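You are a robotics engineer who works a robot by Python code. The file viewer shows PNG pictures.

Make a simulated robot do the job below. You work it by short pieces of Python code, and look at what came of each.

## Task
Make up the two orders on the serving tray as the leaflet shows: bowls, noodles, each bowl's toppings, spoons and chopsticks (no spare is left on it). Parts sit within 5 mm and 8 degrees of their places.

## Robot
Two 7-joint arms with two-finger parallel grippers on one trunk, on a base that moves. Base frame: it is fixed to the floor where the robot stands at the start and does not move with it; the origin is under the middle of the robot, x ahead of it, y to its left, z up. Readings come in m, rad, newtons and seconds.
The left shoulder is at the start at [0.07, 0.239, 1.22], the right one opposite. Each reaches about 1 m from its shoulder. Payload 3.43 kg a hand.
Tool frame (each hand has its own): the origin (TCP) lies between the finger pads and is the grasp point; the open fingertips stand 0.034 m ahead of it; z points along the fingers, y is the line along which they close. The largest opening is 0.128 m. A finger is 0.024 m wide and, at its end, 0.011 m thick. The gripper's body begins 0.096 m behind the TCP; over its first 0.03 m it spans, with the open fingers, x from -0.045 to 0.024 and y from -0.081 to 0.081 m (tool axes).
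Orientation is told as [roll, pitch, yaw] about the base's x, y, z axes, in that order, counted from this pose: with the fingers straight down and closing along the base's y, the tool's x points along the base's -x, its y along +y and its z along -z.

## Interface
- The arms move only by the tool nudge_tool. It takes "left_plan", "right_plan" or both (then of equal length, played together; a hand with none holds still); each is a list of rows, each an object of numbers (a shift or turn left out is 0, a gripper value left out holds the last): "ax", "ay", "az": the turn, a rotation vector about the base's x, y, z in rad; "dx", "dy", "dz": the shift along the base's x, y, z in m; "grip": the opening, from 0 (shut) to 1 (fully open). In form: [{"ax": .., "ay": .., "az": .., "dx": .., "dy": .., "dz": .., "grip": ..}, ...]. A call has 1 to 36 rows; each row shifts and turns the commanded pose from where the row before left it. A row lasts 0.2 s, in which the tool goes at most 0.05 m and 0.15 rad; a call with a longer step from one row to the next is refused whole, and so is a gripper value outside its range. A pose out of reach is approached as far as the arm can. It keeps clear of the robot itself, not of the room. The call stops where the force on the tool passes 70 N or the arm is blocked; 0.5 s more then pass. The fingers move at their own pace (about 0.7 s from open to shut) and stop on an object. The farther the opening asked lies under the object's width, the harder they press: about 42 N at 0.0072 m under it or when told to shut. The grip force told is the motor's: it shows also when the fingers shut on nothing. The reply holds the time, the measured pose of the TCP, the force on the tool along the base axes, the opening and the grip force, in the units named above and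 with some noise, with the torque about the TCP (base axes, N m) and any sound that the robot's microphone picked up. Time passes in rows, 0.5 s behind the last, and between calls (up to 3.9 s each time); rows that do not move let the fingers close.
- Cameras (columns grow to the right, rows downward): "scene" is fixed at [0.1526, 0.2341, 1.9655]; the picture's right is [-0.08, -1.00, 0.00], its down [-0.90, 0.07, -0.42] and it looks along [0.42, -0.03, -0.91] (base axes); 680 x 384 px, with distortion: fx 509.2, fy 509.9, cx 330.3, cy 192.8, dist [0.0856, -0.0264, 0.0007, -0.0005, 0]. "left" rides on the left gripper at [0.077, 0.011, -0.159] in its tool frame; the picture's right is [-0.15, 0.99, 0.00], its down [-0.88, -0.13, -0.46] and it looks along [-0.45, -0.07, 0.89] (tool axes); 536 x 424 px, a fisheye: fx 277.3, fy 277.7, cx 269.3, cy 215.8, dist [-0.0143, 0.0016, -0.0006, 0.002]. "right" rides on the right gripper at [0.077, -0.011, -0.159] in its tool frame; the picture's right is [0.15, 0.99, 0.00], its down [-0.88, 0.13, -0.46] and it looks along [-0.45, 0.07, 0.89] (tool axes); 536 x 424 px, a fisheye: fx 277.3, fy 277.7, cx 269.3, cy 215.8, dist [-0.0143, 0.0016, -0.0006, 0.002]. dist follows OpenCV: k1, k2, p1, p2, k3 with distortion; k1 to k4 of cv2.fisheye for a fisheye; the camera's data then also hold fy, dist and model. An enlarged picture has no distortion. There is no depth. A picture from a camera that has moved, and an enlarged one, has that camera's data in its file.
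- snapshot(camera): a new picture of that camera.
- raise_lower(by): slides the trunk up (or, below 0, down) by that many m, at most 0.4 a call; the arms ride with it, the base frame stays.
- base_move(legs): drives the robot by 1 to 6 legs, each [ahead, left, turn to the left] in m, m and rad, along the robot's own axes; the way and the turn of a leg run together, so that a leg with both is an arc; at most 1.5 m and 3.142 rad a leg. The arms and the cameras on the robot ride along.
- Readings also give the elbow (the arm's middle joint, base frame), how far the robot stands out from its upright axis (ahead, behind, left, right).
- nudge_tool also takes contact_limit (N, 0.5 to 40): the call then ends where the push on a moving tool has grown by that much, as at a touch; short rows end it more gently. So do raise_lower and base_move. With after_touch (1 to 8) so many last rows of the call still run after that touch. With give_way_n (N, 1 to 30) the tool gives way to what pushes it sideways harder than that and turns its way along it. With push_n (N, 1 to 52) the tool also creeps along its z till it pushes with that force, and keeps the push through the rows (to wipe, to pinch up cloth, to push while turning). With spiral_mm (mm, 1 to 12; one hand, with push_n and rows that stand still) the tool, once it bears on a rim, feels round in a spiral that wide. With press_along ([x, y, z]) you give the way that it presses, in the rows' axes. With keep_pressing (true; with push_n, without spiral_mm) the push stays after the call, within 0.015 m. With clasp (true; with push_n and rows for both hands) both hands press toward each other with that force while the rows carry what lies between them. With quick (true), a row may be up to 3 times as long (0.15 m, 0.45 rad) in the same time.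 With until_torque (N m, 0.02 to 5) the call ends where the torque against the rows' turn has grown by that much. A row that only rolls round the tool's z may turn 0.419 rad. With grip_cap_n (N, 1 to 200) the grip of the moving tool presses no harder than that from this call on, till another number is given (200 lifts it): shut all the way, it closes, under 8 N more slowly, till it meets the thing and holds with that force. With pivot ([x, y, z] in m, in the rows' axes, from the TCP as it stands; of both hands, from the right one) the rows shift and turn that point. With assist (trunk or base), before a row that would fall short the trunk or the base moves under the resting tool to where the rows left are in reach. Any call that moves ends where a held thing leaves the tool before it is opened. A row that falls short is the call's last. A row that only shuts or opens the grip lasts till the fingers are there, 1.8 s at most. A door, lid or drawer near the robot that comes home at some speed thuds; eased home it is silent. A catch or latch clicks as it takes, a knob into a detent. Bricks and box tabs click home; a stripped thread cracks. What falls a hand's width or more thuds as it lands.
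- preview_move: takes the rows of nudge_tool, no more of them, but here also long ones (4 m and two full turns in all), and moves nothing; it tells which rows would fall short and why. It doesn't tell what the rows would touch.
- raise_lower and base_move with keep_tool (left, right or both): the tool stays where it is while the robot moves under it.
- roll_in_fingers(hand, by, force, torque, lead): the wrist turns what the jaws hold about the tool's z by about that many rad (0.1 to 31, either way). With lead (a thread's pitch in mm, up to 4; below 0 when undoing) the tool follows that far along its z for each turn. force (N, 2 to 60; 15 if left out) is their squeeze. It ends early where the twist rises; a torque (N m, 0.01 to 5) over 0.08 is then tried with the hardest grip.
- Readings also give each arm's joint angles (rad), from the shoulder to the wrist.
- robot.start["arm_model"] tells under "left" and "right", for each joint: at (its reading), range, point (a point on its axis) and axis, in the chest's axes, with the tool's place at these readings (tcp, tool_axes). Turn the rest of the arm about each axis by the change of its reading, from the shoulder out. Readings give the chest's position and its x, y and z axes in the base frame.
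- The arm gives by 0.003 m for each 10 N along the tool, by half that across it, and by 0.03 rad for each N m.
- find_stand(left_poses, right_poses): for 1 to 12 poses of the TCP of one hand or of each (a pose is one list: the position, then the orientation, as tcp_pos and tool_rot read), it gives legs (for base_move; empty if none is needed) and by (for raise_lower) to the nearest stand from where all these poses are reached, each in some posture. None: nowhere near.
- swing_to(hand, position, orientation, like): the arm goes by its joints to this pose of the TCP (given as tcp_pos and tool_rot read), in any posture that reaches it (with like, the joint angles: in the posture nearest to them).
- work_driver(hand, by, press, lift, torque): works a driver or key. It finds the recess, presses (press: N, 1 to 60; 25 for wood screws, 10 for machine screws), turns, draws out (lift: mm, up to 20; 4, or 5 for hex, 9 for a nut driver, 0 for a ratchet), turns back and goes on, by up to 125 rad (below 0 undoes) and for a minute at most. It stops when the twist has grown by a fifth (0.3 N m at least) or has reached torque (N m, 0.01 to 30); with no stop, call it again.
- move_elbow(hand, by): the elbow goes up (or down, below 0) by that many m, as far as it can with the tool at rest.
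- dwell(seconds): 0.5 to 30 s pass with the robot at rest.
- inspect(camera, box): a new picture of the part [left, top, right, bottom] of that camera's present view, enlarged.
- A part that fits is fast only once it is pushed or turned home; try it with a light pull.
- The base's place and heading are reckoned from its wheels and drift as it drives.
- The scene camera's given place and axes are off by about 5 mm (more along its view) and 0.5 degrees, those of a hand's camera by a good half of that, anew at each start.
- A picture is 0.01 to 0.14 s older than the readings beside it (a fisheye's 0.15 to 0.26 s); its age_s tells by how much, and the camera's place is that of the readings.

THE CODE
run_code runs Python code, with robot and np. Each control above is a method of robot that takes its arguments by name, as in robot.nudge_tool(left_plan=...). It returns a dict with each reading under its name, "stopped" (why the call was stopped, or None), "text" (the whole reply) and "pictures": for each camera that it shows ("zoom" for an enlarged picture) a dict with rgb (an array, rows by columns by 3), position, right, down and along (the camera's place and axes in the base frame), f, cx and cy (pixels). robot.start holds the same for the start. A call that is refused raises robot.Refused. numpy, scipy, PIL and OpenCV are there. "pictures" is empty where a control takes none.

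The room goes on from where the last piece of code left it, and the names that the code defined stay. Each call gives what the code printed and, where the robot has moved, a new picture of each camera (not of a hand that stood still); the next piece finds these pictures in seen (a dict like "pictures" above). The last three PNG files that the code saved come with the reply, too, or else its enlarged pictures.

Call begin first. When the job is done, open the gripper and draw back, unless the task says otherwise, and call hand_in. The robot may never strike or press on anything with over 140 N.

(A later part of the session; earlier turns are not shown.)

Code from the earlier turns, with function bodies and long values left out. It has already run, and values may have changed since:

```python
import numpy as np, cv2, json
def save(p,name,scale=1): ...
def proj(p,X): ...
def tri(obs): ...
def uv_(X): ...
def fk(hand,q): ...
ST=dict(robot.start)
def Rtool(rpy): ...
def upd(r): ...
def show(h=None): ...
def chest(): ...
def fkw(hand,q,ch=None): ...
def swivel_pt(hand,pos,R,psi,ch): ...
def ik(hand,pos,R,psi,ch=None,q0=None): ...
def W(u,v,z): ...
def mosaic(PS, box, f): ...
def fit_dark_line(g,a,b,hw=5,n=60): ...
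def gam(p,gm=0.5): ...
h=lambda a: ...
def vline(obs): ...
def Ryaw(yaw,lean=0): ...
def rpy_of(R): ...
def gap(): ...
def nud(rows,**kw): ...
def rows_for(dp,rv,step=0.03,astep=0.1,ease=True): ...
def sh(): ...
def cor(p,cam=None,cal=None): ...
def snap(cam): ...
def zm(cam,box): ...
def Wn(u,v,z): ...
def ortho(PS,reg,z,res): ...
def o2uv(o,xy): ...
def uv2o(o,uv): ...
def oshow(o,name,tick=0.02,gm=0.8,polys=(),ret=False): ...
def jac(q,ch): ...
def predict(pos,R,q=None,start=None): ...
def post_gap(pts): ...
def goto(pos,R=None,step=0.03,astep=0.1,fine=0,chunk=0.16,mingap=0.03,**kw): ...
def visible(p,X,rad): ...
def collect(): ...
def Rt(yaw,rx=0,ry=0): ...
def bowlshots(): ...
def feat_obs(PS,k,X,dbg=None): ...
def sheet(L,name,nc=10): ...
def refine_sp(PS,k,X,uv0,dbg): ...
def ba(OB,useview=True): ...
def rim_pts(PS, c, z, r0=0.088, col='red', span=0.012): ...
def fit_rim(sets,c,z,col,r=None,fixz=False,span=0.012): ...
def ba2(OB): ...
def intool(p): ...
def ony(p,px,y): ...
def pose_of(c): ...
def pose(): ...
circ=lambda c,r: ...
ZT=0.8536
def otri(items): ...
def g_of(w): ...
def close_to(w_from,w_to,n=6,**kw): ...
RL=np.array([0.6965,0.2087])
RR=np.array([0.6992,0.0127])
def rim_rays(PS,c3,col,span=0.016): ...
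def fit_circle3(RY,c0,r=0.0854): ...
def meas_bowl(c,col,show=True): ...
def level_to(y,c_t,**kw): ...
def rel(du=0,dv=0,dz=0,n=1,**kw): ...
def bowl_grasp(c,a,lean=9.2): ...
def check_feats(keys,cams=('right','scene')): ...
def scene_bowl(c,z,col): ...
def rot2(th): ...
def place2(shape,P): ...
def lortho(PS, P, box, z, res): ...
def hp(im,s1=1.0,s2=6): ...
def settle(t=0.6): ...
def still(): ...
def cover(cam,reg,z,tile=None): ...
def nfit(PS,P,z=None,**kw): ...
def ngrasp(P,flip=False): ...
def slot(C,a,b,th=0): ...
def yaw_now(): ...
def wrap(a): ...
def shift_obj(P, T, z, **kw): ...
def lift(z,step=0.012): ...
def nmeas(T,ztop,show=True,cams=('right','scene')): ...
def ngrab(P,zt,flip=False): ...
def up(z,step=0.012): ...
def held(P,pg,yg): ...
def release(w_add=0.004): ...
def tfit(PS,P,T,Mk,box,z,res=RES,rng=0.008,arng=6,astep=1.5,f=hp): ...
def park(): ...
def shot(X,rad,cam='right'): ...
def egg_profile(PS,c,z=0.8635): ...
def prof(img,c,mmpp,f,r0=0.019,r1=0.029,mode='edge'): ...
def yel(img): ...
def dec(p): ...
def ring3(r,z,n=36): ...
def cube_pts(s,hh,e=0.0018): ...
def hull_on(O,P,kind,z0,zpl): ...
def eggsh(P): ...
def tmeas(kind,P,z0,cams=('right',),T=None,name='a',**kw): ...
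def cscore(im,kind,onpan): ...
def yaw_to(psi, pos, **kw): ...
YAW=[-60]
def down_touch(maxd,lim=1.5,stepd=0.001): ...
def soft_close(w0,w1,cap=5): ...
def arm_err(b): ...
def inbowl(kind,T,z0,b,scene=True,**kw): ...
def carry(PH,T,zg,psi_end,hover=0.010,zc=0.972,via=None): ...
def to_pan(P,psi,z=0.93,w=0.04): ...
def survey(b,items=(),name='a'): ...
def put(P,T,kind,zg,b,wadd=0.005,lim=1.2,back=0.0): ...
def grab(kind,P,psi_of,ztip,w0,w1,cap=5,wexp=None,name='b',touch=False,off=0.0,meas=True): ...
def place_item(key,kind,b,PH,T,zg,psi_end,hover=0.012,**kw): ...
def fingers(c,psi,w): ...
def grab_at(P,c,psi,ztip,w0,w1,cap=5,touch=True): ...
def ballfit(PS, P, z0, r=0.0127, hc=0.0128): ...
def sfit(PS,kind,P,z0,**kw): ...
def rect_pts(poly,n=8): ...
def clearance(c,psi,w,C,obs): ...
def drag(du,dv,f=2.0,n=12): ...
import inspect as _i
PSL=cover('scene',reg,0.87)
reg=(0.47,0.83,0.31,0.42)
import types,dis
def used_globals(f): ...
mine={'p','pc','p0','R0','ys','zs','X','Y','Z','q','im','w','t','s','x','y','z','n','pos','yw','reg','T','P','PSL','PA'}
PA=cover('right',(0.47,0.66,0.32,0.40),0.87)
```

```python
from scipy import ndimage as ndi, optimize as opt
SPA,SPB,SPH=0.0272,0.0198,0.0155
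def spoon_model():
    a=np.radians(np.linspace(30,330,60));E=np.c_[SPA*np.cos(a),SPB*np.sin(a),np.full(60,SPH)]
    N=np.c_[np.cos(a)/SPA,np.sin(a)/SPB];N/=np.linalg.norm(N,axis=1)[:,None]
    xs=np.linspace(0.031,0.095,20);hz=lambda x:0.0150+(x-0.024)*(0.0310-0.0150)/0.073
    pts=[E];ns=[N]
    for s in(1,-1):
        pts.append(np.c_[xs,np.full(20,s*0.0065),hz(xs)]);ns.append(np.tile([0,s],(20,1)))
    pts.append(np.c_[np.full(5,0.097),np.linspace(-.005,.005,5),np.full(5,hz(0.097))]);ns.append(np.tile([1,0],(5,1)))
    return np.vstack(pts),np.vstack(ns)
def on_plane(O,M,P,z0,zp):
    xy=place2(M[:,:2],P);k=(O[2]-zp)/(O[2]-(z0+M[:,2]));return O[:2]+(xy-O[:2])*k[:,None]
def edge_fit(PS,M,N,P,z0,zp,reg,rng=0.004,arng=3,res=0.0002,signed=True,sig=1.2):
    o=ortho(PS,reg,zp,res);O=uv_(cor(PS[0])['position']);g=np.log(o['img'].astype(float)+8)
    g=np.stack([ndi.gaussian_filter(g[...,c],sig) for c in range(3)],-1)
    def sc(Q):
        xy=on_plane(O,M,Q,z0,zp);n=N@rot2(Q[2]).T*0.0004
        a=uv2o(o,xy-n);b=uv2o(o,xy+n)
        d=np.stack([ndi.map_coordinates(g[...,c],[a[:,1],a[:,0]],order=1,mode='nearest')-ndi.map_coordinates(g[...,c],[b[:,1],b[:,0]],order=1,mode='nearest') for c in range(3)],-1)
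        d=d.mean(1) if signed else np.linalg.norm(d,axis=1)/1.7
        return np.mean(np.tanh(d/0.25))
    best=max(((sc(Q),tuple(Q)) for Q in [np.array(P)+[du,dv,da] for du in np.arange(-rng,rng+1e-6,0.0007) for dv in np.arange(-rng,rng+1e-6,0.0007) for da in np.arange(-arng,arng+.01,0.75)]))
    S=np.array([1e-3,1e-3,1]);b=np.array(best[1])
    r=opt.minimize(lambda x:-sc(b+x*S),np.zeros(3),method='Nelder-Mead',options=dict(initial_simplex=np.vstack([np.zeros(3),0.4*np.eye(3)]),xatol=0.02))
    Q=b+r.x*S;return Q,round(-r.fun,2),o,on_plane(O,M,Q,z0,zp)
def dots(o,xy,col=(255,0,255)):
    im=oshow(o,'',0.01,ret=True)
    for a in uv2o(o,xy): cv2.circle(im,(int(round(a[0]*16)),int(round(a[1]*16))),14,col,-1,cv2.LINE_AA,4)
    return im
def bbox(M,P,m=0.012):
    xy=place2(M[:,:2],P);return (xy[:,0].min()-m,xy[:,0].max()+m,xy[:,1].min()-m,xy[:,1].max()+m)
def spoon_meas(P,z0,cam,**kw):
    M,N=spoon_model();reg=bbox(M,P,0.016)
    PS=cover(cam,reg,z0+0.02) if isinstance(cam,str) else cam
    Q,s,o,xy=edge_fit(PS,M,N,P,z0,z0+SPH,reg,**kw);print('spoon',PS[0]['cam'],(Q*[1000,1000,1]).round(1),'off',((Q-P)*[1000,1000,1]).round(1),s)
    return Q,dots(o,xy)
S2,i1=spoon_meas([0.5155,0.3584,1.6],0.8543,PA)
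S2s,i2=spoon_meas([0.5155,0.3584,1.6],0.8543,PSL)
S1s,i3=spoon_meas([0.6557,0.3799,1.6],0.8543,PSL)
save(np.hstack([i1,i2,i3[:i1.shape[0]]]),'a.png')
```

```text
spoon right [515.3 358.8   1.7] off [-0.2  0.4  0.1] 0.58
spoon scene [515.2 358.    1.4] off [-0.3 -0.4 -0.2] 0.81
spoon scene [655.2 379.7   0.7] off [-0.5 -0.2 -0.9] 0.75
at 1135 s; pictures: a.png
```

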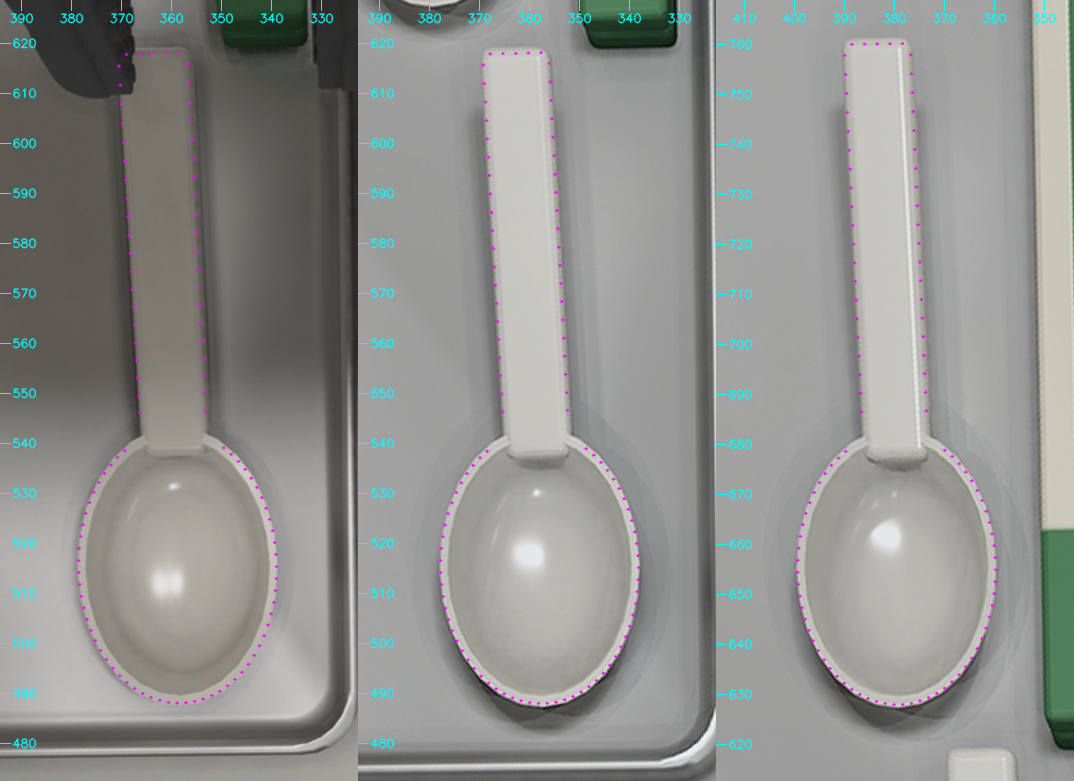

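```python
def spoon_grab(P,xg=0.044,ztip=0.008,cap=8):
    c=place2([(xg,0)],P)[0];YAW[0]=P[2]
    goto(W(*c,0.935),Rt(P[2]),step=0.012,fine=1);still()
    P,im=spoon_meas(P,0.8543,'right',rng=0.003,arng=1.5);save(im,'a.png')
    c=place2([(xg,0)],P)[0];YAW[0]=P[2]
    goto(W(*c,0.925),Rt(P[2]),step=0.008,fine=1)
    ok=goto(W(*c,0.8543+0.034+ztip),Rt(P[2]),step=0.003,contact_limit=1.5)
    if not ok: sh();raise RuntimeError('touch on the way down')
    goto(W(*c,0.8543+0.034+ztip),Rt(P[2]),fine=1)
    soft_close(0.024,0.004,cap);sh();zg=pose()[0][2]
    up(zg+0.018);still();sh()
    Q,im=spoon_meas(P,0.8543+pose()[0][2]-zg,'right',rng=0.003,arng=1.5);save(im,'b.png')
    return Q,zg
PH,zg=spoon_grab(S2)
```

```text
spoon right [515.5 359.    1.7] off [0.2 0.3 0. ] 0.77
uvz [0.5592 0.3606 0.8947] rpy [0.3 0.1 1.9] F [0.0, 0.0, -0.2] T [0.0, 0.03, -0.04] op 0.0138 8.1 elb [0.564 0.021 1.178] gap 0.363 q [ 1.06 -0.18 -1.7   1.43 -2.06  1.47 -1.51] cz 1.384
uvz [0.5588 0.3603 0.913 ] rpy [0.3 0.  1.9] F [0.7, -0.2, -0.5] T [0.0, -0.02, 0.01] op 0.0137 8.5 elb [0.569 0.021 1.182] gap 0.362 q [ 1.08 -0.18 -1.67  1.47 -2.05  1.51 -1.5 ] cz 1.383
spoon right [513.4 359.    2. ] off [-2.1  0.   0.3] 0.54
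at 1148 s; pictures: scene, right, a.png, b.png
```

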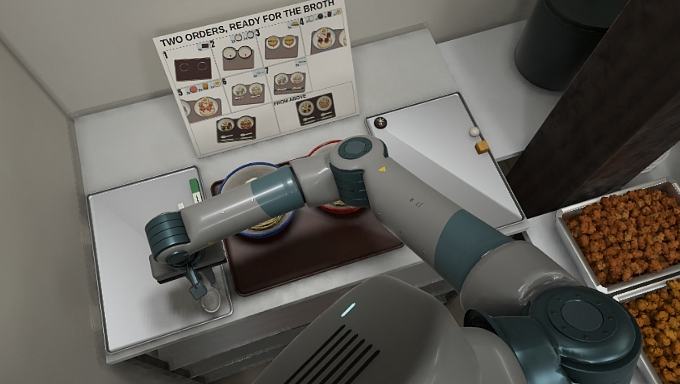

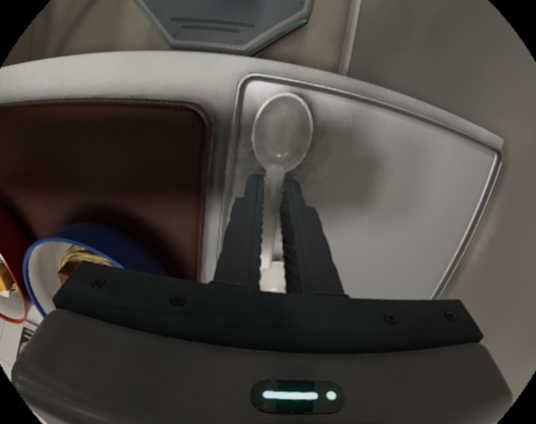

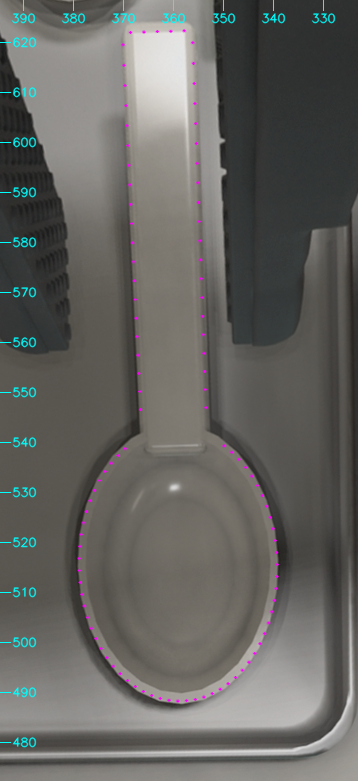

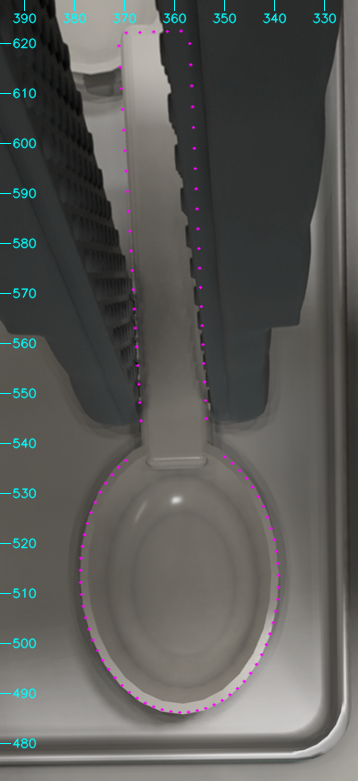

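```python
TSP={'R':slot(RR,-0.1232,0.035,-90),'B':slot(RL,-0.1232,0.035,-90)};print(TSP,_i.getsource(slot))
def flat_carry(PH,T,zg,hover=0.010,zc=0.965,zsrc=0.8543):
    pg=uv_(pose()[0]);yg=yaw_now();p,R=pose();goto(np.r_[p[:2],zc],R,step=0.012)
    dth=wrap(T[2]-PH[2]);c2=np.array(T[:2])+rot2(dth)@(pg[:2]-np.array(PH[:2]));y1=YAW[0]+wrap(yg-YAW[0])+dth
    yaw_to(y1,W(*c2,zc),step=0.02,astep=0.08)
    goto(W(*c2,zg+ZT-zsrc+hover+0.02),Rt(y1),step=0.01,fine=1);still();sh();return c2,y1
T=TSP['R'];c2,y1=flat_carry(PH,T,zg)
z0=0.8543+pose()[0][2]-zg
Q,i1=spoon_meas(T,z0,'right');Qs,i2=spoon_meas(T,z0,'scene');save(np.vstack([i1,i2]),'a.png')
```

```text
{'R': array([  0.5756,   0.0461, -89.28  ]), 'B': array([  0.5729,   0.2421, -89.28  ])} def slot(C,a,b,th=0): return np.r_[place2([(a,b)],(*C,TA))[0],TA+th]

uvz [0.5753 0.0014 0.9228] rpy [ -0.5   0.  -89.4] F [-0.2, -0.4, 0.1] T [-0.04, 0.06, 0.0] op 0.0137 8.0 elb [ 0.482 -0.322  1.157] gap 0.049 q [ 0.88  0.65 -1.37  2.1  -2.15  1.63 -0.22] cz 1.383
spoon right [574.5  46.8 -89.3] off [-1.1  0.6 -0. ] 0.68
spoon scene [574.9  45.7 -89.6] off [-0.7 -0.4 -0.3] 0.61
at 1160 s; pictures: scene, right, a.png
```

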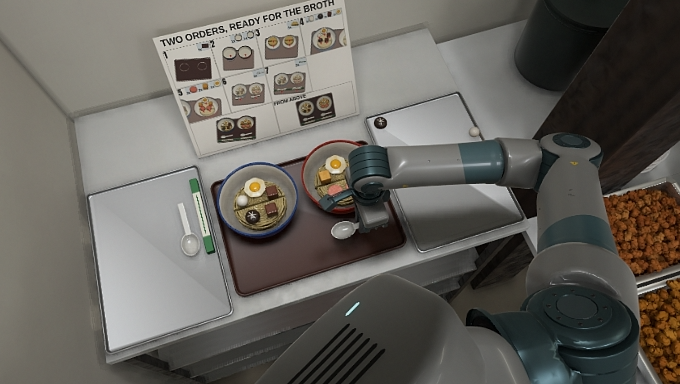

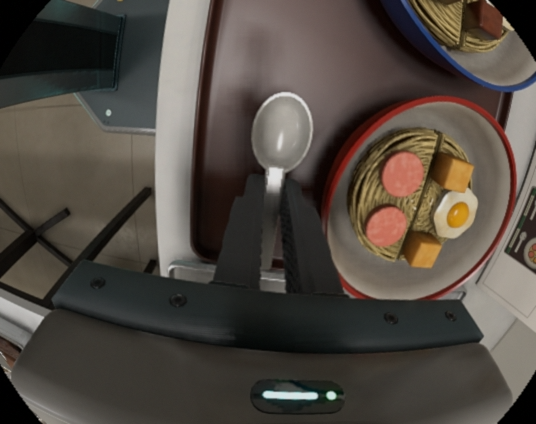

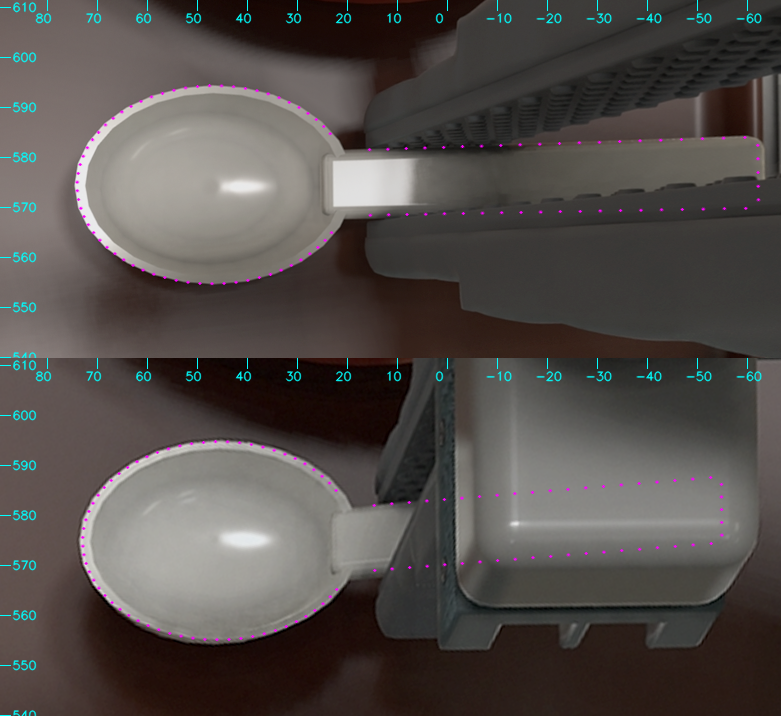

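```python
def flat_put(T,zg,meas,zsrc=0.8543,wadd=0.005,lim=1.0,zup=0.965):
    p,R=pose();zt=zg+ZT-zsrc
    ok=goto(np.r_[p[:2],zt+0.006],R,step=0.003,contact_limit=1.5)
    if not ok: sh();raise RuntimeError('touch on the way down')
    still();Q,im=meas(T,zsrc+pose()[0][2]-zg,'scene');d=T[:2]-Q[:2];assert np.linalg.norm(d)<0.004
    if np.linalg.norm(d)>0.0006: rel(d[0],d[1],0,1)
    t=down_touch(0.011,lim);sh();z0=zsrc+pose()[0][2]-zg;print('set-down height',round(z0,4),t)
    assert abs(z0-ZT)<0.003 and t
    release(wadd);sh()
    p,R=pose();goto(np.r_[p[:2],p[2]+0.036],R,step=0.004);goto(np.r_[p[:2],zup],R,step=0.012)
flat_put(T,zg,spoon_meas)
nud([dict(grip=g_of(0.026))])
yaw_to(-40,W(0.60,0.22,0.972));yaw_to(0.7,W(0.69,0.38,0.965));still();sh()
Qs,i2=spoon_meas(T,ZT,'scene');save(i2,'a.png')
```

```text
spoon scene [574.6  45.8 -89.6] off [-1.  -0.3 -0.3] 0.64
STOPPED: stopped in row 8 (right hand): the force on the tool changed by as much as was asked; the commanded pose now lies on the row's line, as far along as the tool got
uvz [0.5765 0.0004 0.8962] rpy [ -0.4  -0.2 -89.3] F [-0.2, 0.6, -0.6] T [0.01, 0.0, 0.0] op 0.0137 8.2 elb [ 0.473 -0.317  1.147] gap 0.054 q [ 0.84  0.65 -1.39  2.04 -2.2   1.58 -0.24] cz 1.383
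set-down height 0.8558 True
uvz [0.5765 0.0005 0.8964] rpy [ -0.5  -0.2 -89.3] F [0.3, -0.5, 0.8] T [0.0, 0.0, 0.03] op 0.0185 0.0 elb [ 0.473 -0.317  1.147] gap 0.054 q [ 0.84  0.65 -1.39  2.04 -2.19  1.58 -0.25] cz 1.383
uvz [0.6903 0.3823 0.9648] rpy [0.2 0.4 0.9] F [0.2, -0.6, 0.0] T [0.0, -0.02, 0.02] op 0.026 0.1 elb [0.581 0.062 1.245] gap 0.378 q [ 1.21 -0.28 -1.56  1.03 -1.92  1.48 -1.84] cz 1.385
spoon scene [576.   45.9 -89.9] off [ 0.5 -0.3 -0.6] 0.73
at 1181 s; pictures: scene, right, a.png
```

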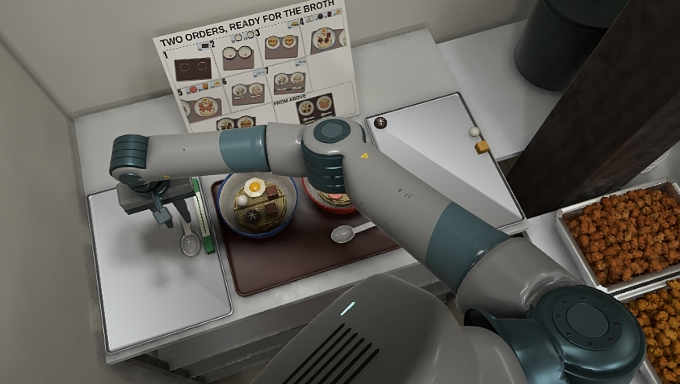

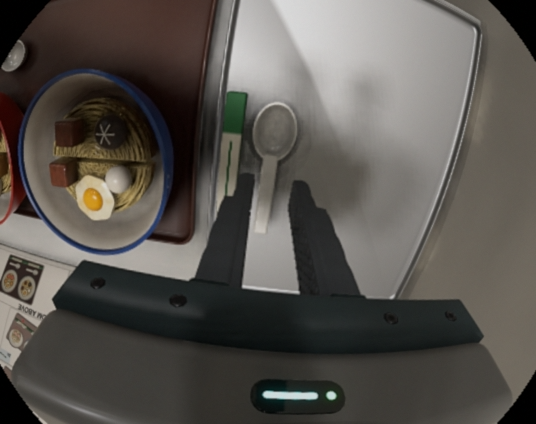

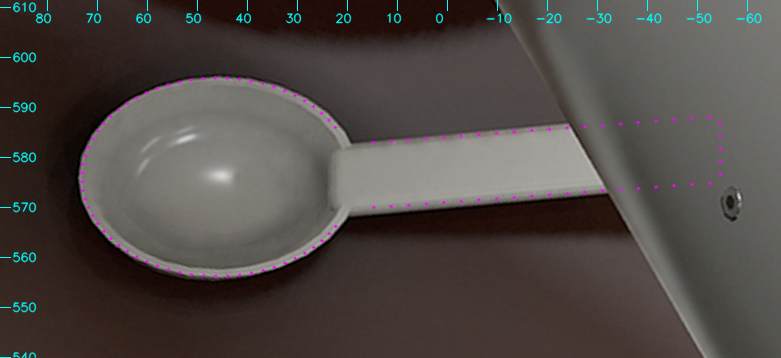

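```python
nud([dict(grip=g_of(0.022)),{}])
PH,zg=spoon_grab(S1s)
```

```text
spoon right [655.1 379.6   1.1] off [-0.1 -0.1  0.4] 0.58
uvz [0.6988 0.3805 0.8952] rpy [0.  0.1 1.1] F [0.3, -0.3, 0.3] T [-0.03, 0.01, 0.02] op 0.0134 10.1 elb [0.558 0.082 1.215] gap 0.388 q [ 1.13 -0.33 -1.62  0.84 -1.95  1.37 -1.94] cz 1.385
uvz [0.6989 0.3819 0.9138] rpy [-0.1  0.2  1.1] F [0.1, -0.6, 0.3] T [0.01, 0.01, 0.01] op 0.0134 10.0 elb [0.561 0.078 1.224] gap 0.386 q [ 1.15 -0.32 -1.61  0.88 -1.94  1.39 -1.92] cz 1.385
spoon right [654.4 381.    1.6] off [-0.7  1.4  0.5] 0.48
at 1195 s; pictures: scene, right, a.png, b.png
```

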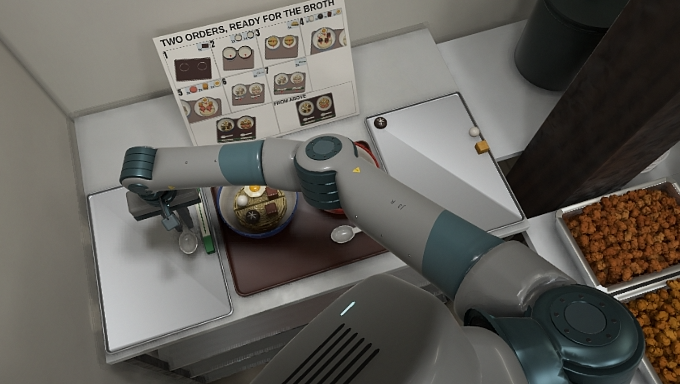

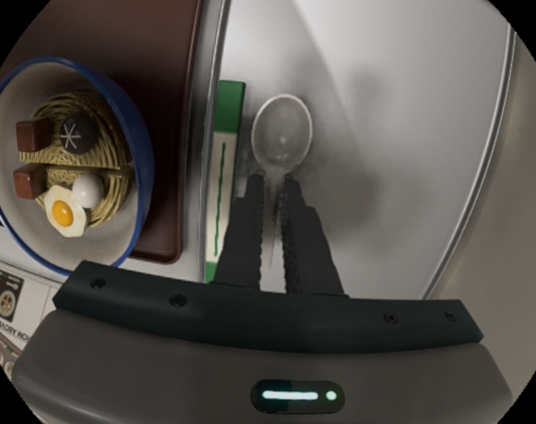

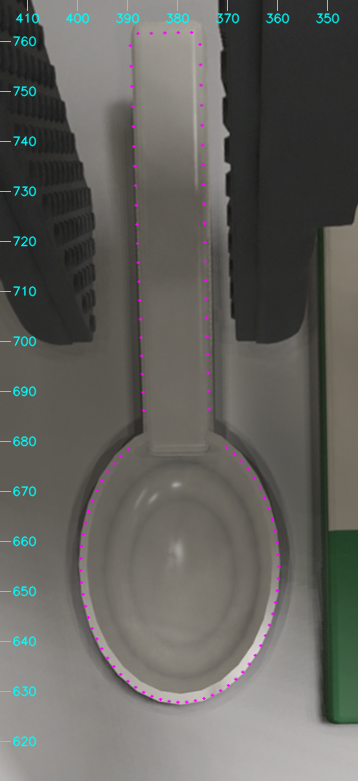

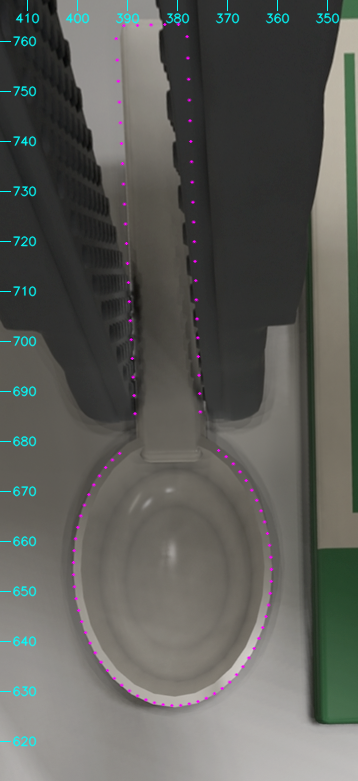

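```python
PH[2]=yaw_now()
p_,R_=pose();pg_=uv_(p_);goto(np.r_[p_[:2],0.972],R_,step=0.012);goto(W(0.60,0.37,0.972),R_,step=0.02)
PH=held(PH,pg_,PH[2])
T=TSP['B'];c2,y1=flat_carry(PH,T,zg,zc=0.972)
z0=0.8543+pose()[0][2]-zg
Q,i1=spoon_meas(T,z0,'right');Qs,i2=spoon_meas(T,z0,'scene');save(np.vstack([i1,i2]),'a.png')
```

```text
uvz [0.5725 0.1974 0.9244] rpy [ -0.3   0.1 -89.4] F [0.2, 0.1, -0.1] T [0.01, 0.01, 0.0] op 0.0134 10.5 elb [ 0.56  -0.143  1.154] gap 0.229 q [ 0.99  0.2  -1.53  1.85 -2.13  1.65  0.03] cz 1.383
spoon right [571.7 241.8 -89.3] off [-1.2 -0.3 -0. ] 0.66
spoon scene [571.1 242.2 -90.3] off [-1.7  0.1 -1. ] 0.57
at 1208 s; pictures: scene, right, a.png
```

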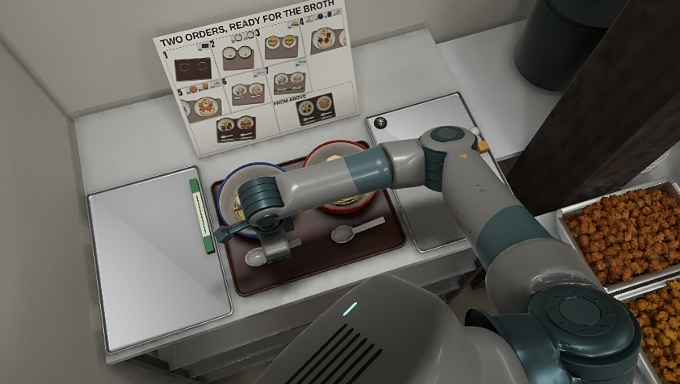

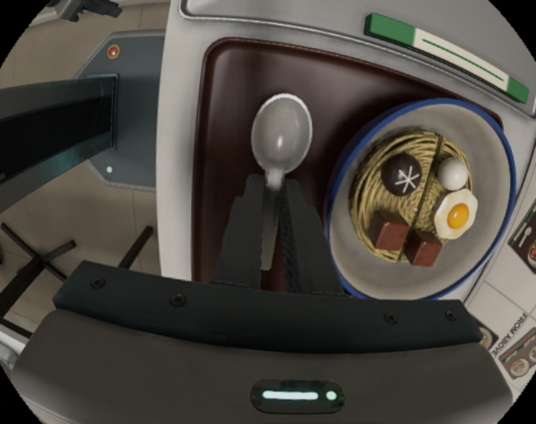

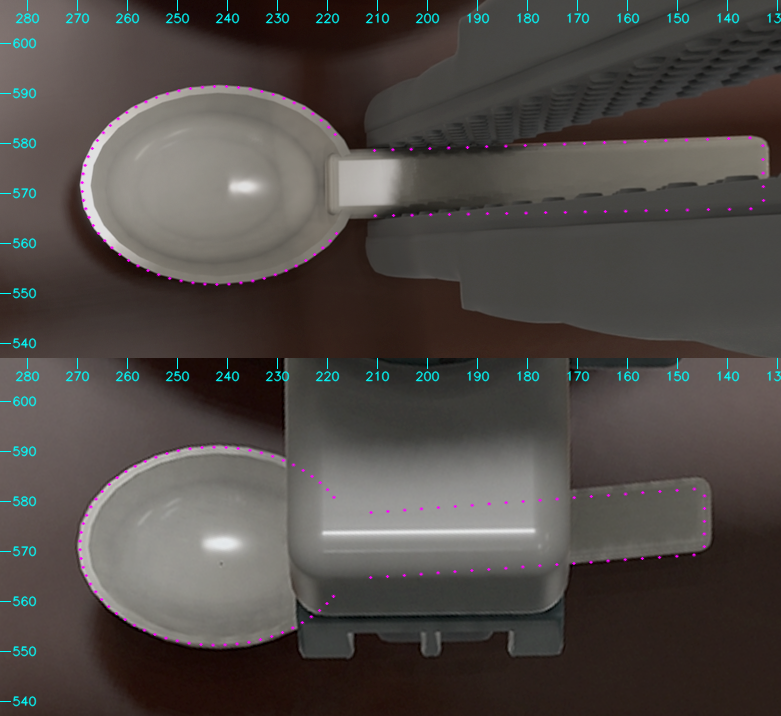

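```python
flat_put(T,zg,spoon_meas)
nud([dict(grip=g_of(0.027))])
yaw_to(-89,W(0.60,0.32,0.972));yaw_to(-89,W(0.63,0.44,0.93));still();sh()
Qs,i2=spoon_meas(T,ZT,'scene');save(i2,'a.png')
```

```text
spoon scene [571.9 242.6 -90.3] off [-1.   0.5 -1.1] 0.6
STOPPED: stopped in row 7 (right hand): the force on the tool changed by as much as was asked; the commanded pose now lies on the row's line, as far along as the tool got
uvz [0.5735 0.199  0.8965] rpy [ -0.3   0.1 -89.4] F [-0.8, 0.0, -0.6] T [-0.01, -0.01, 0.04] op 0.0134 10.5 elb [ 0.552 -0.139  1.144] gap 0.230 q [ 0.96  0.2  -1.55  1.8  -2.17  1.6   0.  ] cz 1.383
set-down height 0.8556 True
uvz [0.5738 0.1969 0.8966] rpy [ -0.3   0.1 -89.3] F [0.4, -0.5, -0.4] T [-0.01, -0.02, 0.0] op 0.0182 0.1 elb [ 0.552 -0.139  1.144] gap 0.230 q [ 0.96  0.2  -1.55  1.8  -2.17  1.6   0.  ] cz 1.383
Traceback (most recent call last):
  File "code116", line 3, in <module>
    yaw_to(-89,W(0.60,0.32,0.972));yaw_to(-89,W(0.63,0.44,0.93));still();sh()
                                   ~~~~~~^^^^^^^^^^^^^^^^^^^^^^^
  File "code73", line 13, in yaw_to
    YAW[0]=y0+(psi-y0)*i/n;ok=goto(p0+(np.array(pos)-p0)*i/n,Rt(YAW[0]),**kw)
                              ~~~~^^^^^^^^^^^^^^^^^^^^^^^^^^^^^^^^^^^^^^^^^^^
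  File "code27", line 20, in goto
    if d['err']>0.003: raise RuntimeError('reach %s'%d)
                       ^^^^^^^^^^^^^^^^^^^^^^^^^^^^^^^^
RuntimeError: reach {'q': array([ 1.2186, -0.3738, -1.795 ,  1.0274, -1.7265,  1.3844, -0.1258]), 'gap': np.float64(0.34689902366067865), 'gap_end': np.float64(0.3916743835132998), 'elb': array([0.56  , 0.0996, 1.2446]), 'err': np.float64(0.03971297506323166)}
at 1222 s; pictures: scene, right, 2438_zoom.png
```

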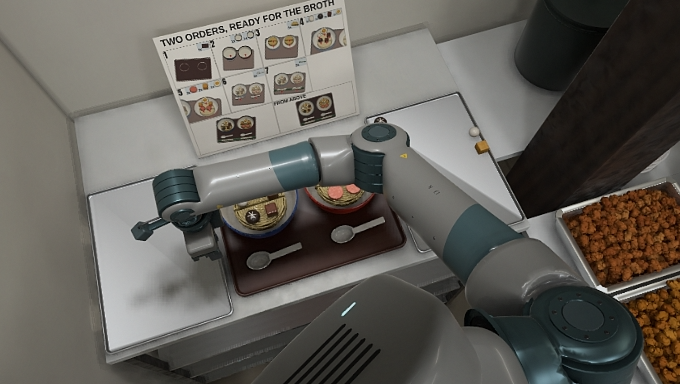

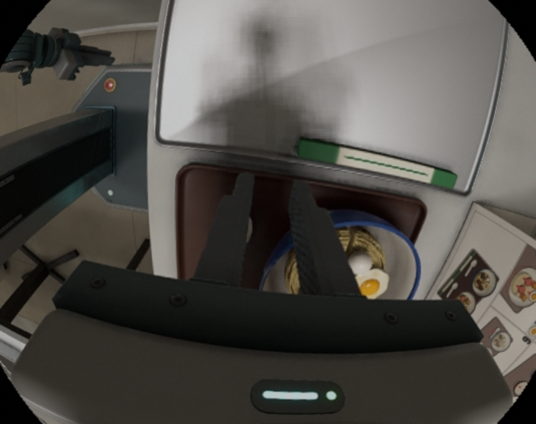

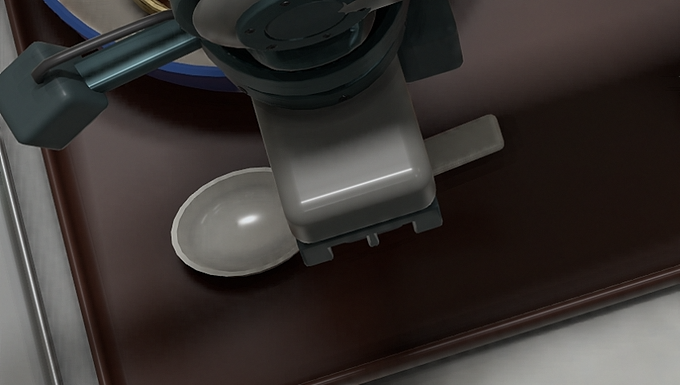

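```python
sh()
Qs,i2=spoon_meas(TSP['B'],ZT,'scene');Qs,i1=spoon_meas(TSP['R'],ZT,'scene');save(np.vstack([i2,i1]),'a.png')
reg=(0.61,0.83,0.315,0.375)
PB=cover('right',reg,0.865,tile=(90,90))
o=ortho(PB,reg,0.8715,0.00016);im=oshow(o,'',0.01,ret=True,gm=0.6)
o2=ortho(PSL,reg,0.8715,0.00016);im2=oshow(o2,'',0.01,ret=True,gm=0.6)
save(np.hstack([im,im2]),'b.png');print(uv_(cor(PB[0])['position']),uv_(cor(PSL[0])['position']))
```

```text
uvz [0.6012 0.3204 0.973 ] rpy [ -0.   -0.3 -88.9] F [-0.2, 0.3, -0.2] T [-0.04, 0.0, -0.03] op 0.0277 0.1 elb [ 0.577 -0.018  1.194] gap 0.338 q [ 1.09 -0.09 -1.49  1.55 -2.06  1.68  0.  ] cz 1.384
spoon scene [572.7 242.6 -90. ] off [-0.2  0.4 -0.7] 0.81
spoon scene [576.   45.8 -90. ] off [ 0.4 -0.3 -0.7] 0.82
[0.5864 0.3968 1.1272] [0.2014 0.1921 1.9624]
at 1222 s; pictures: scene, a.png, b.png
```

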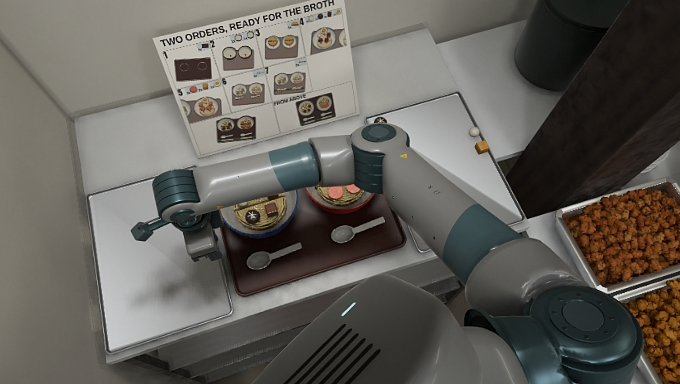

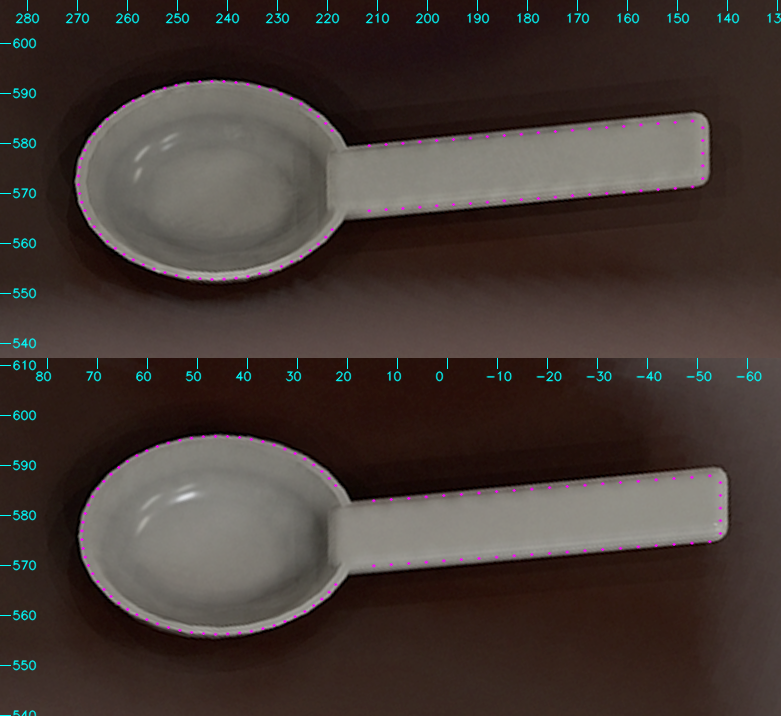

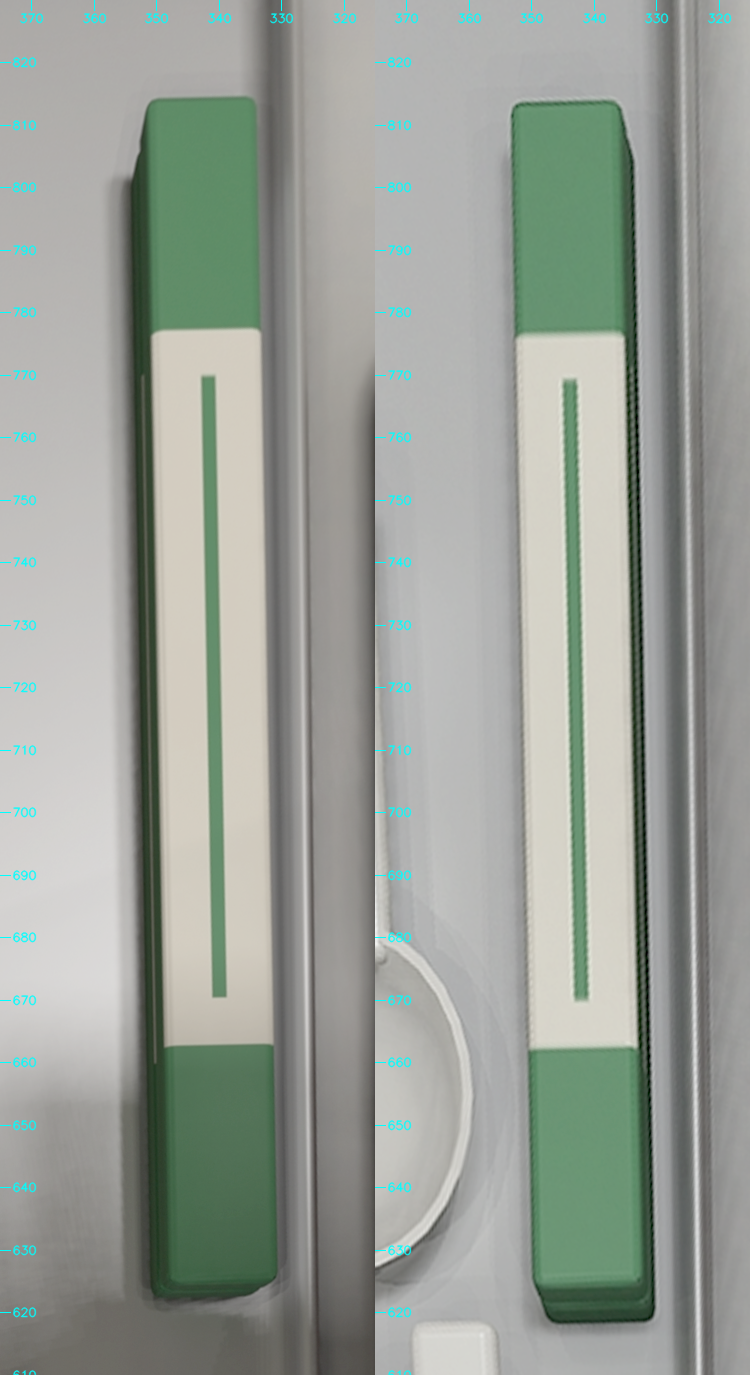

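```python
def pack_model(h=0.007):
    pts=[];ns=[]
    for s in(1,-1):
        xs=np.linspace(-.048,.048,25);pts.append(np.c_[xs,np.full(25,s*0.0011)]);ns.append(np.tile([0,-s],(25,1)))
        pts.append(np.c_[np.full(16,s*0.0572),np.linspace(-.007,.007,16)]);ns.append(np.tile([s,0],(16,1)))
    M=np.vstack(pts);return np.c_[M,np.full(len(M),h)],np.vstack(ns)
PKH=[0.007]
PKS=np.array([(.095,.009),(.095,-.009),(-.095,-.009),(-.095,.009)])
def pack_meas(P,z0,cam,rng=0.004,arng=1.5):
    M,N=pack_model(PKH[0]);P=np.array(P,float);reg=bbox(PKS,P,0.014)
    PS=cover(cam,reg,z0+0.007) if isinstance(cam,str) else cam
    Q,s,o,xy=edge_fit(PS,M,N,P,z0,z0+PKH[0],reg,rng=rng,arng=arng);print('pack',PS[0]['cam'],(Q*[1000,1000,1]).round(1),'off',((Q-P)*[1000,1000,1]).round(1),s)
    return Q,dots(o,np.vstack([xy,place2(PKS,Q)]))
K,im=pack_meas([0.719,0.3428,1.2],0.862,PSL)
nud([dict(grip=g_of(0.004)),{},{}])
yaw_to(1.2,W(0.719,0.375,0.965));goto(W(0.719,0.375,0.897),Rt(1.2),step=0.01,fine=1);still()
t=down_touch(0.012,1.2);sh();zfloor=pose()[0][2];rel(0,0,0.025,5)
goto(W(0.719,0.3455,0.912),Rt(1.2),step=0.008,fine=1);still()
t=down_touch(0.014,1.2);sh();ztop=pose()[0][2];rel(0,0,0.012,4);print(zfloor,ztop,ztop-zfloor)
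nud([dict(grip=g_of(0.025)),{},{}]);goto(W(0.719,0.3428,0.922),Rt(1.2),fine=1);still();sh()
Kh,im=pack_meas(K,0.8543+ztop-zfloor-0.007,'right');save(im,'a.png')
```

```text
pack scene [720.8 343.3   1.1] off [ 1.8  0.5 -0.1] 0.99
STOPPED: stopped in row 12 (right hand): the force on the tool changed by as much as was asked; the commanded pose now lies on the row's line, as far along as the tool got
uvz [0.7181 0.3749 0.8879] rpy [-0.1  0.1  0.9] F [1.4, -0.7, 0.8] T [0.0, -0.04, -0.02] op 0.0039 0.0 elb [0.556 0.09  1.222] gap 0.392 q [ 1.15 -0.36 -1.68  0.73 -1.88  1.31 -2.01] cz 1.381
STOPPED: stopped in row 9 (right hand): the force on the tool changed by as much as was asked; the commanded pose now lies on the row's line, as far along as the tool got
uvz [0.7187 0.3473 0.9053] rpy [-0.2  0.1  1.4] F [1.4, -0.3, 0.2] T [-0.02, 0.01, 0.01] op 0.004 0.2 elb [0.578 0.051 1.228] gap 0.375 q [ 1.19 -0.25 -1.68  0.92 -1.87  1.35 -1.94] cz 1.381
0.8878569808954231 0.9053340154205891 0.017477034525166024
uvz [0.7182 0.3415 0.9226] rpy [-0.4  0.2  1.4] F [-0.1, -0.1, 0.7] T [0.01, 0.01, 0.0] op 0.0248 0.0 elb [0.59  0.04  1.239] gap 0.370 q [ 1.21 -0.23 -1.67  0.98 -1.86  1.37 -1.92] cz 1.381
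pack right [719.  342.8   1.1] off [-1.8 -0.5  0.1] 0.96
at 1248 s; pictures: scene, right, a.png
```

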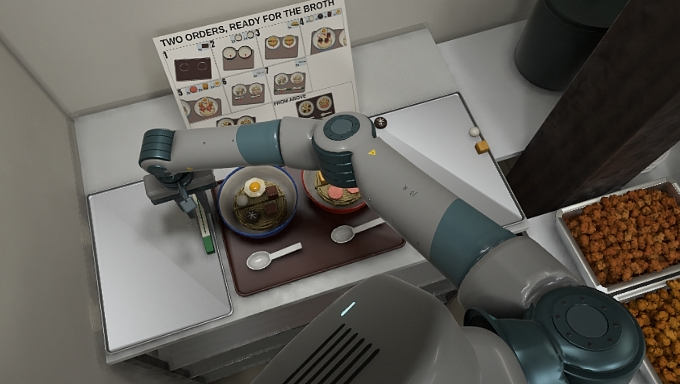

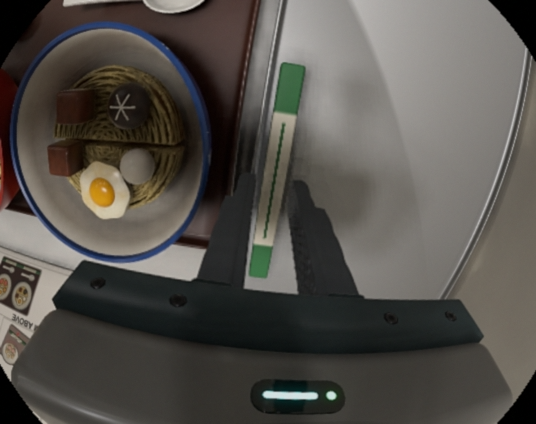

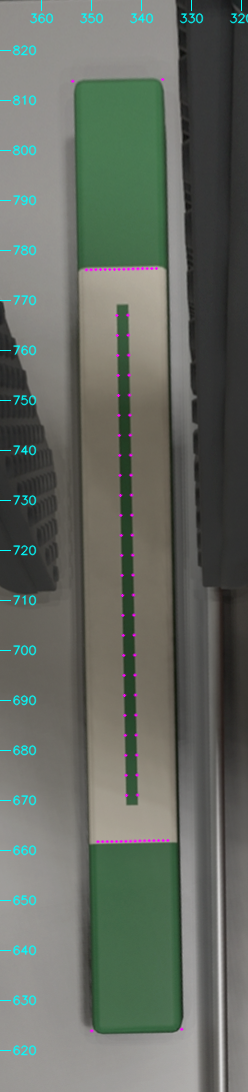

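```python
PKH[0]=0.0087;K=Kh.copy();YAW[0]=K[2]
goto(W(*K[:2],0.912),Rt(K[2]),step=0.005,fine=2);still();sh()
dz=pose()[0][2]-(ztop-0.0068)
t=down_touch(dz,1.2);sh();print(t,'depth',ztop-pose()[0][2])
save(gam(zm('right',[215,125,335,245]),0.6),'c.png',1.5)
```

```text
uvz [0.7194 0.3429 0.9115] rpy [ 0.1 -0.1  0.9] F [0.1, -0.3, -0.4] T [0.0, -0.02, -0.01] op 0.0248 0.1 elb [0.581 0.044 1.232] gap 0.371 q [ 1.2  -0.23 -1.68  0.96 -1.87  1.35 -1.92] cz 1.381
uvz [0.7203 0.3433 0.8986] rpy [ 0.2 -0.1  1.1] F [0.6, -0.6, 0.5] T [0.04, 0.02, -0.02] op 0.0248 0.1 elb [0.578 0.049 1.224] gap 0.373 q [ 1.18 -0.24 -1.68  0.93 -1.87  1.33 -1.94] cz 1.381
False depth 0.006686601507139067
at 1255 s; pictures: scene, right, c.png
```

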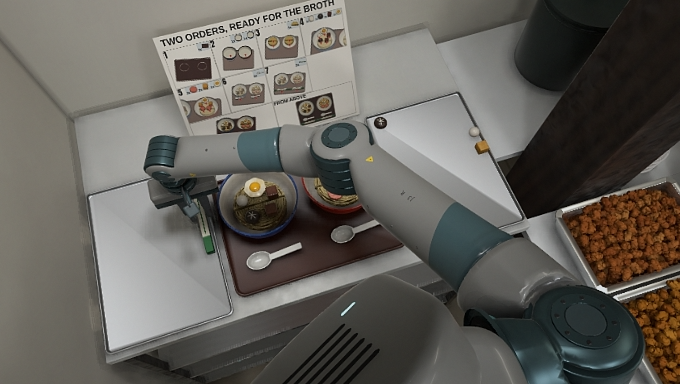

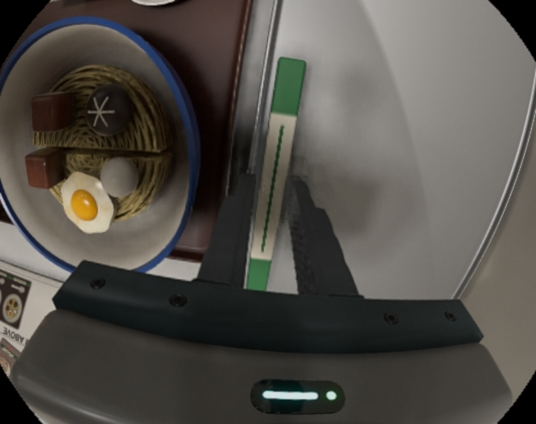

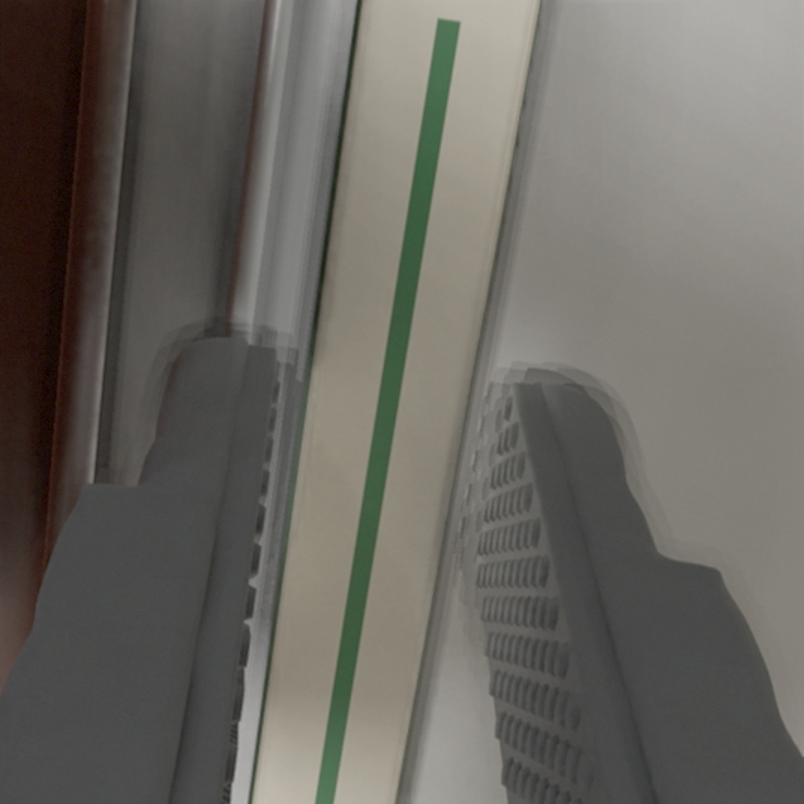

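```python
still();sh()
soft_close(0.025,0.009,10);sh();zg=pose()[0][2]
up(zg+0.020);still();sh()
zsrc=0.8543+0.0087
Q,i1=pack_meas(K,zsrc+pose()[0][2]-zg,'right');PH=Q.copy()
PS=cover('scene',(0.61,0.69,0.315,0.375),0.87);i2=oshow(ortho(PS,(0.61,0.69,0.315,0.375),0.863,0.00012),'',0.01,ret=True)
save(i1,'a.png');save(i2,'b.png')
```

```text
uvz [0.7203 0.3433 0.8986] rpy [ 0.2 -0.1  1.1] F [0.6, -0.6, 0.5] T [0.04, 0.02, -0.02] op 0.0248 0.1 elb [0.578 0.049 1.224] gap 0.373 q [ 1.18 -0.24 -1.68  0.93 -1.87  1.33 -1.94] cz 1.381
uvz [0.7199 0.3431 0.8998] rpy [0.1 0.1 0.9] F [0.1, -0.8, -0.3] T [0.03, 0.0, -0.01] op 0.0173 6.1 elb [0.578 0.05  1.225] gap 0.374 q [ 1.18 -0.24 -1.68  0.92 -1.87  1.33 -1.94] cz 1.381
uvz [0.7208 0.3432 0.9184] rpy [-0.1  0.1  0.9] F [0.0, 0.3, -0.8] T [-0.01, -0.01, -0.03] op 0.0173 6.4 elb [0.586 0.04  1.233] gap 0.370 q [ 1.21 -0.23 -1.67  0.98 -1.86  1.36 -1.91] cz 1.381
pack right [719.1 343.2   0.7] off [ 0.1  0.5 -0.4] 0.8
at 1260 s; pictures: scene, right, a.png, b.png
```

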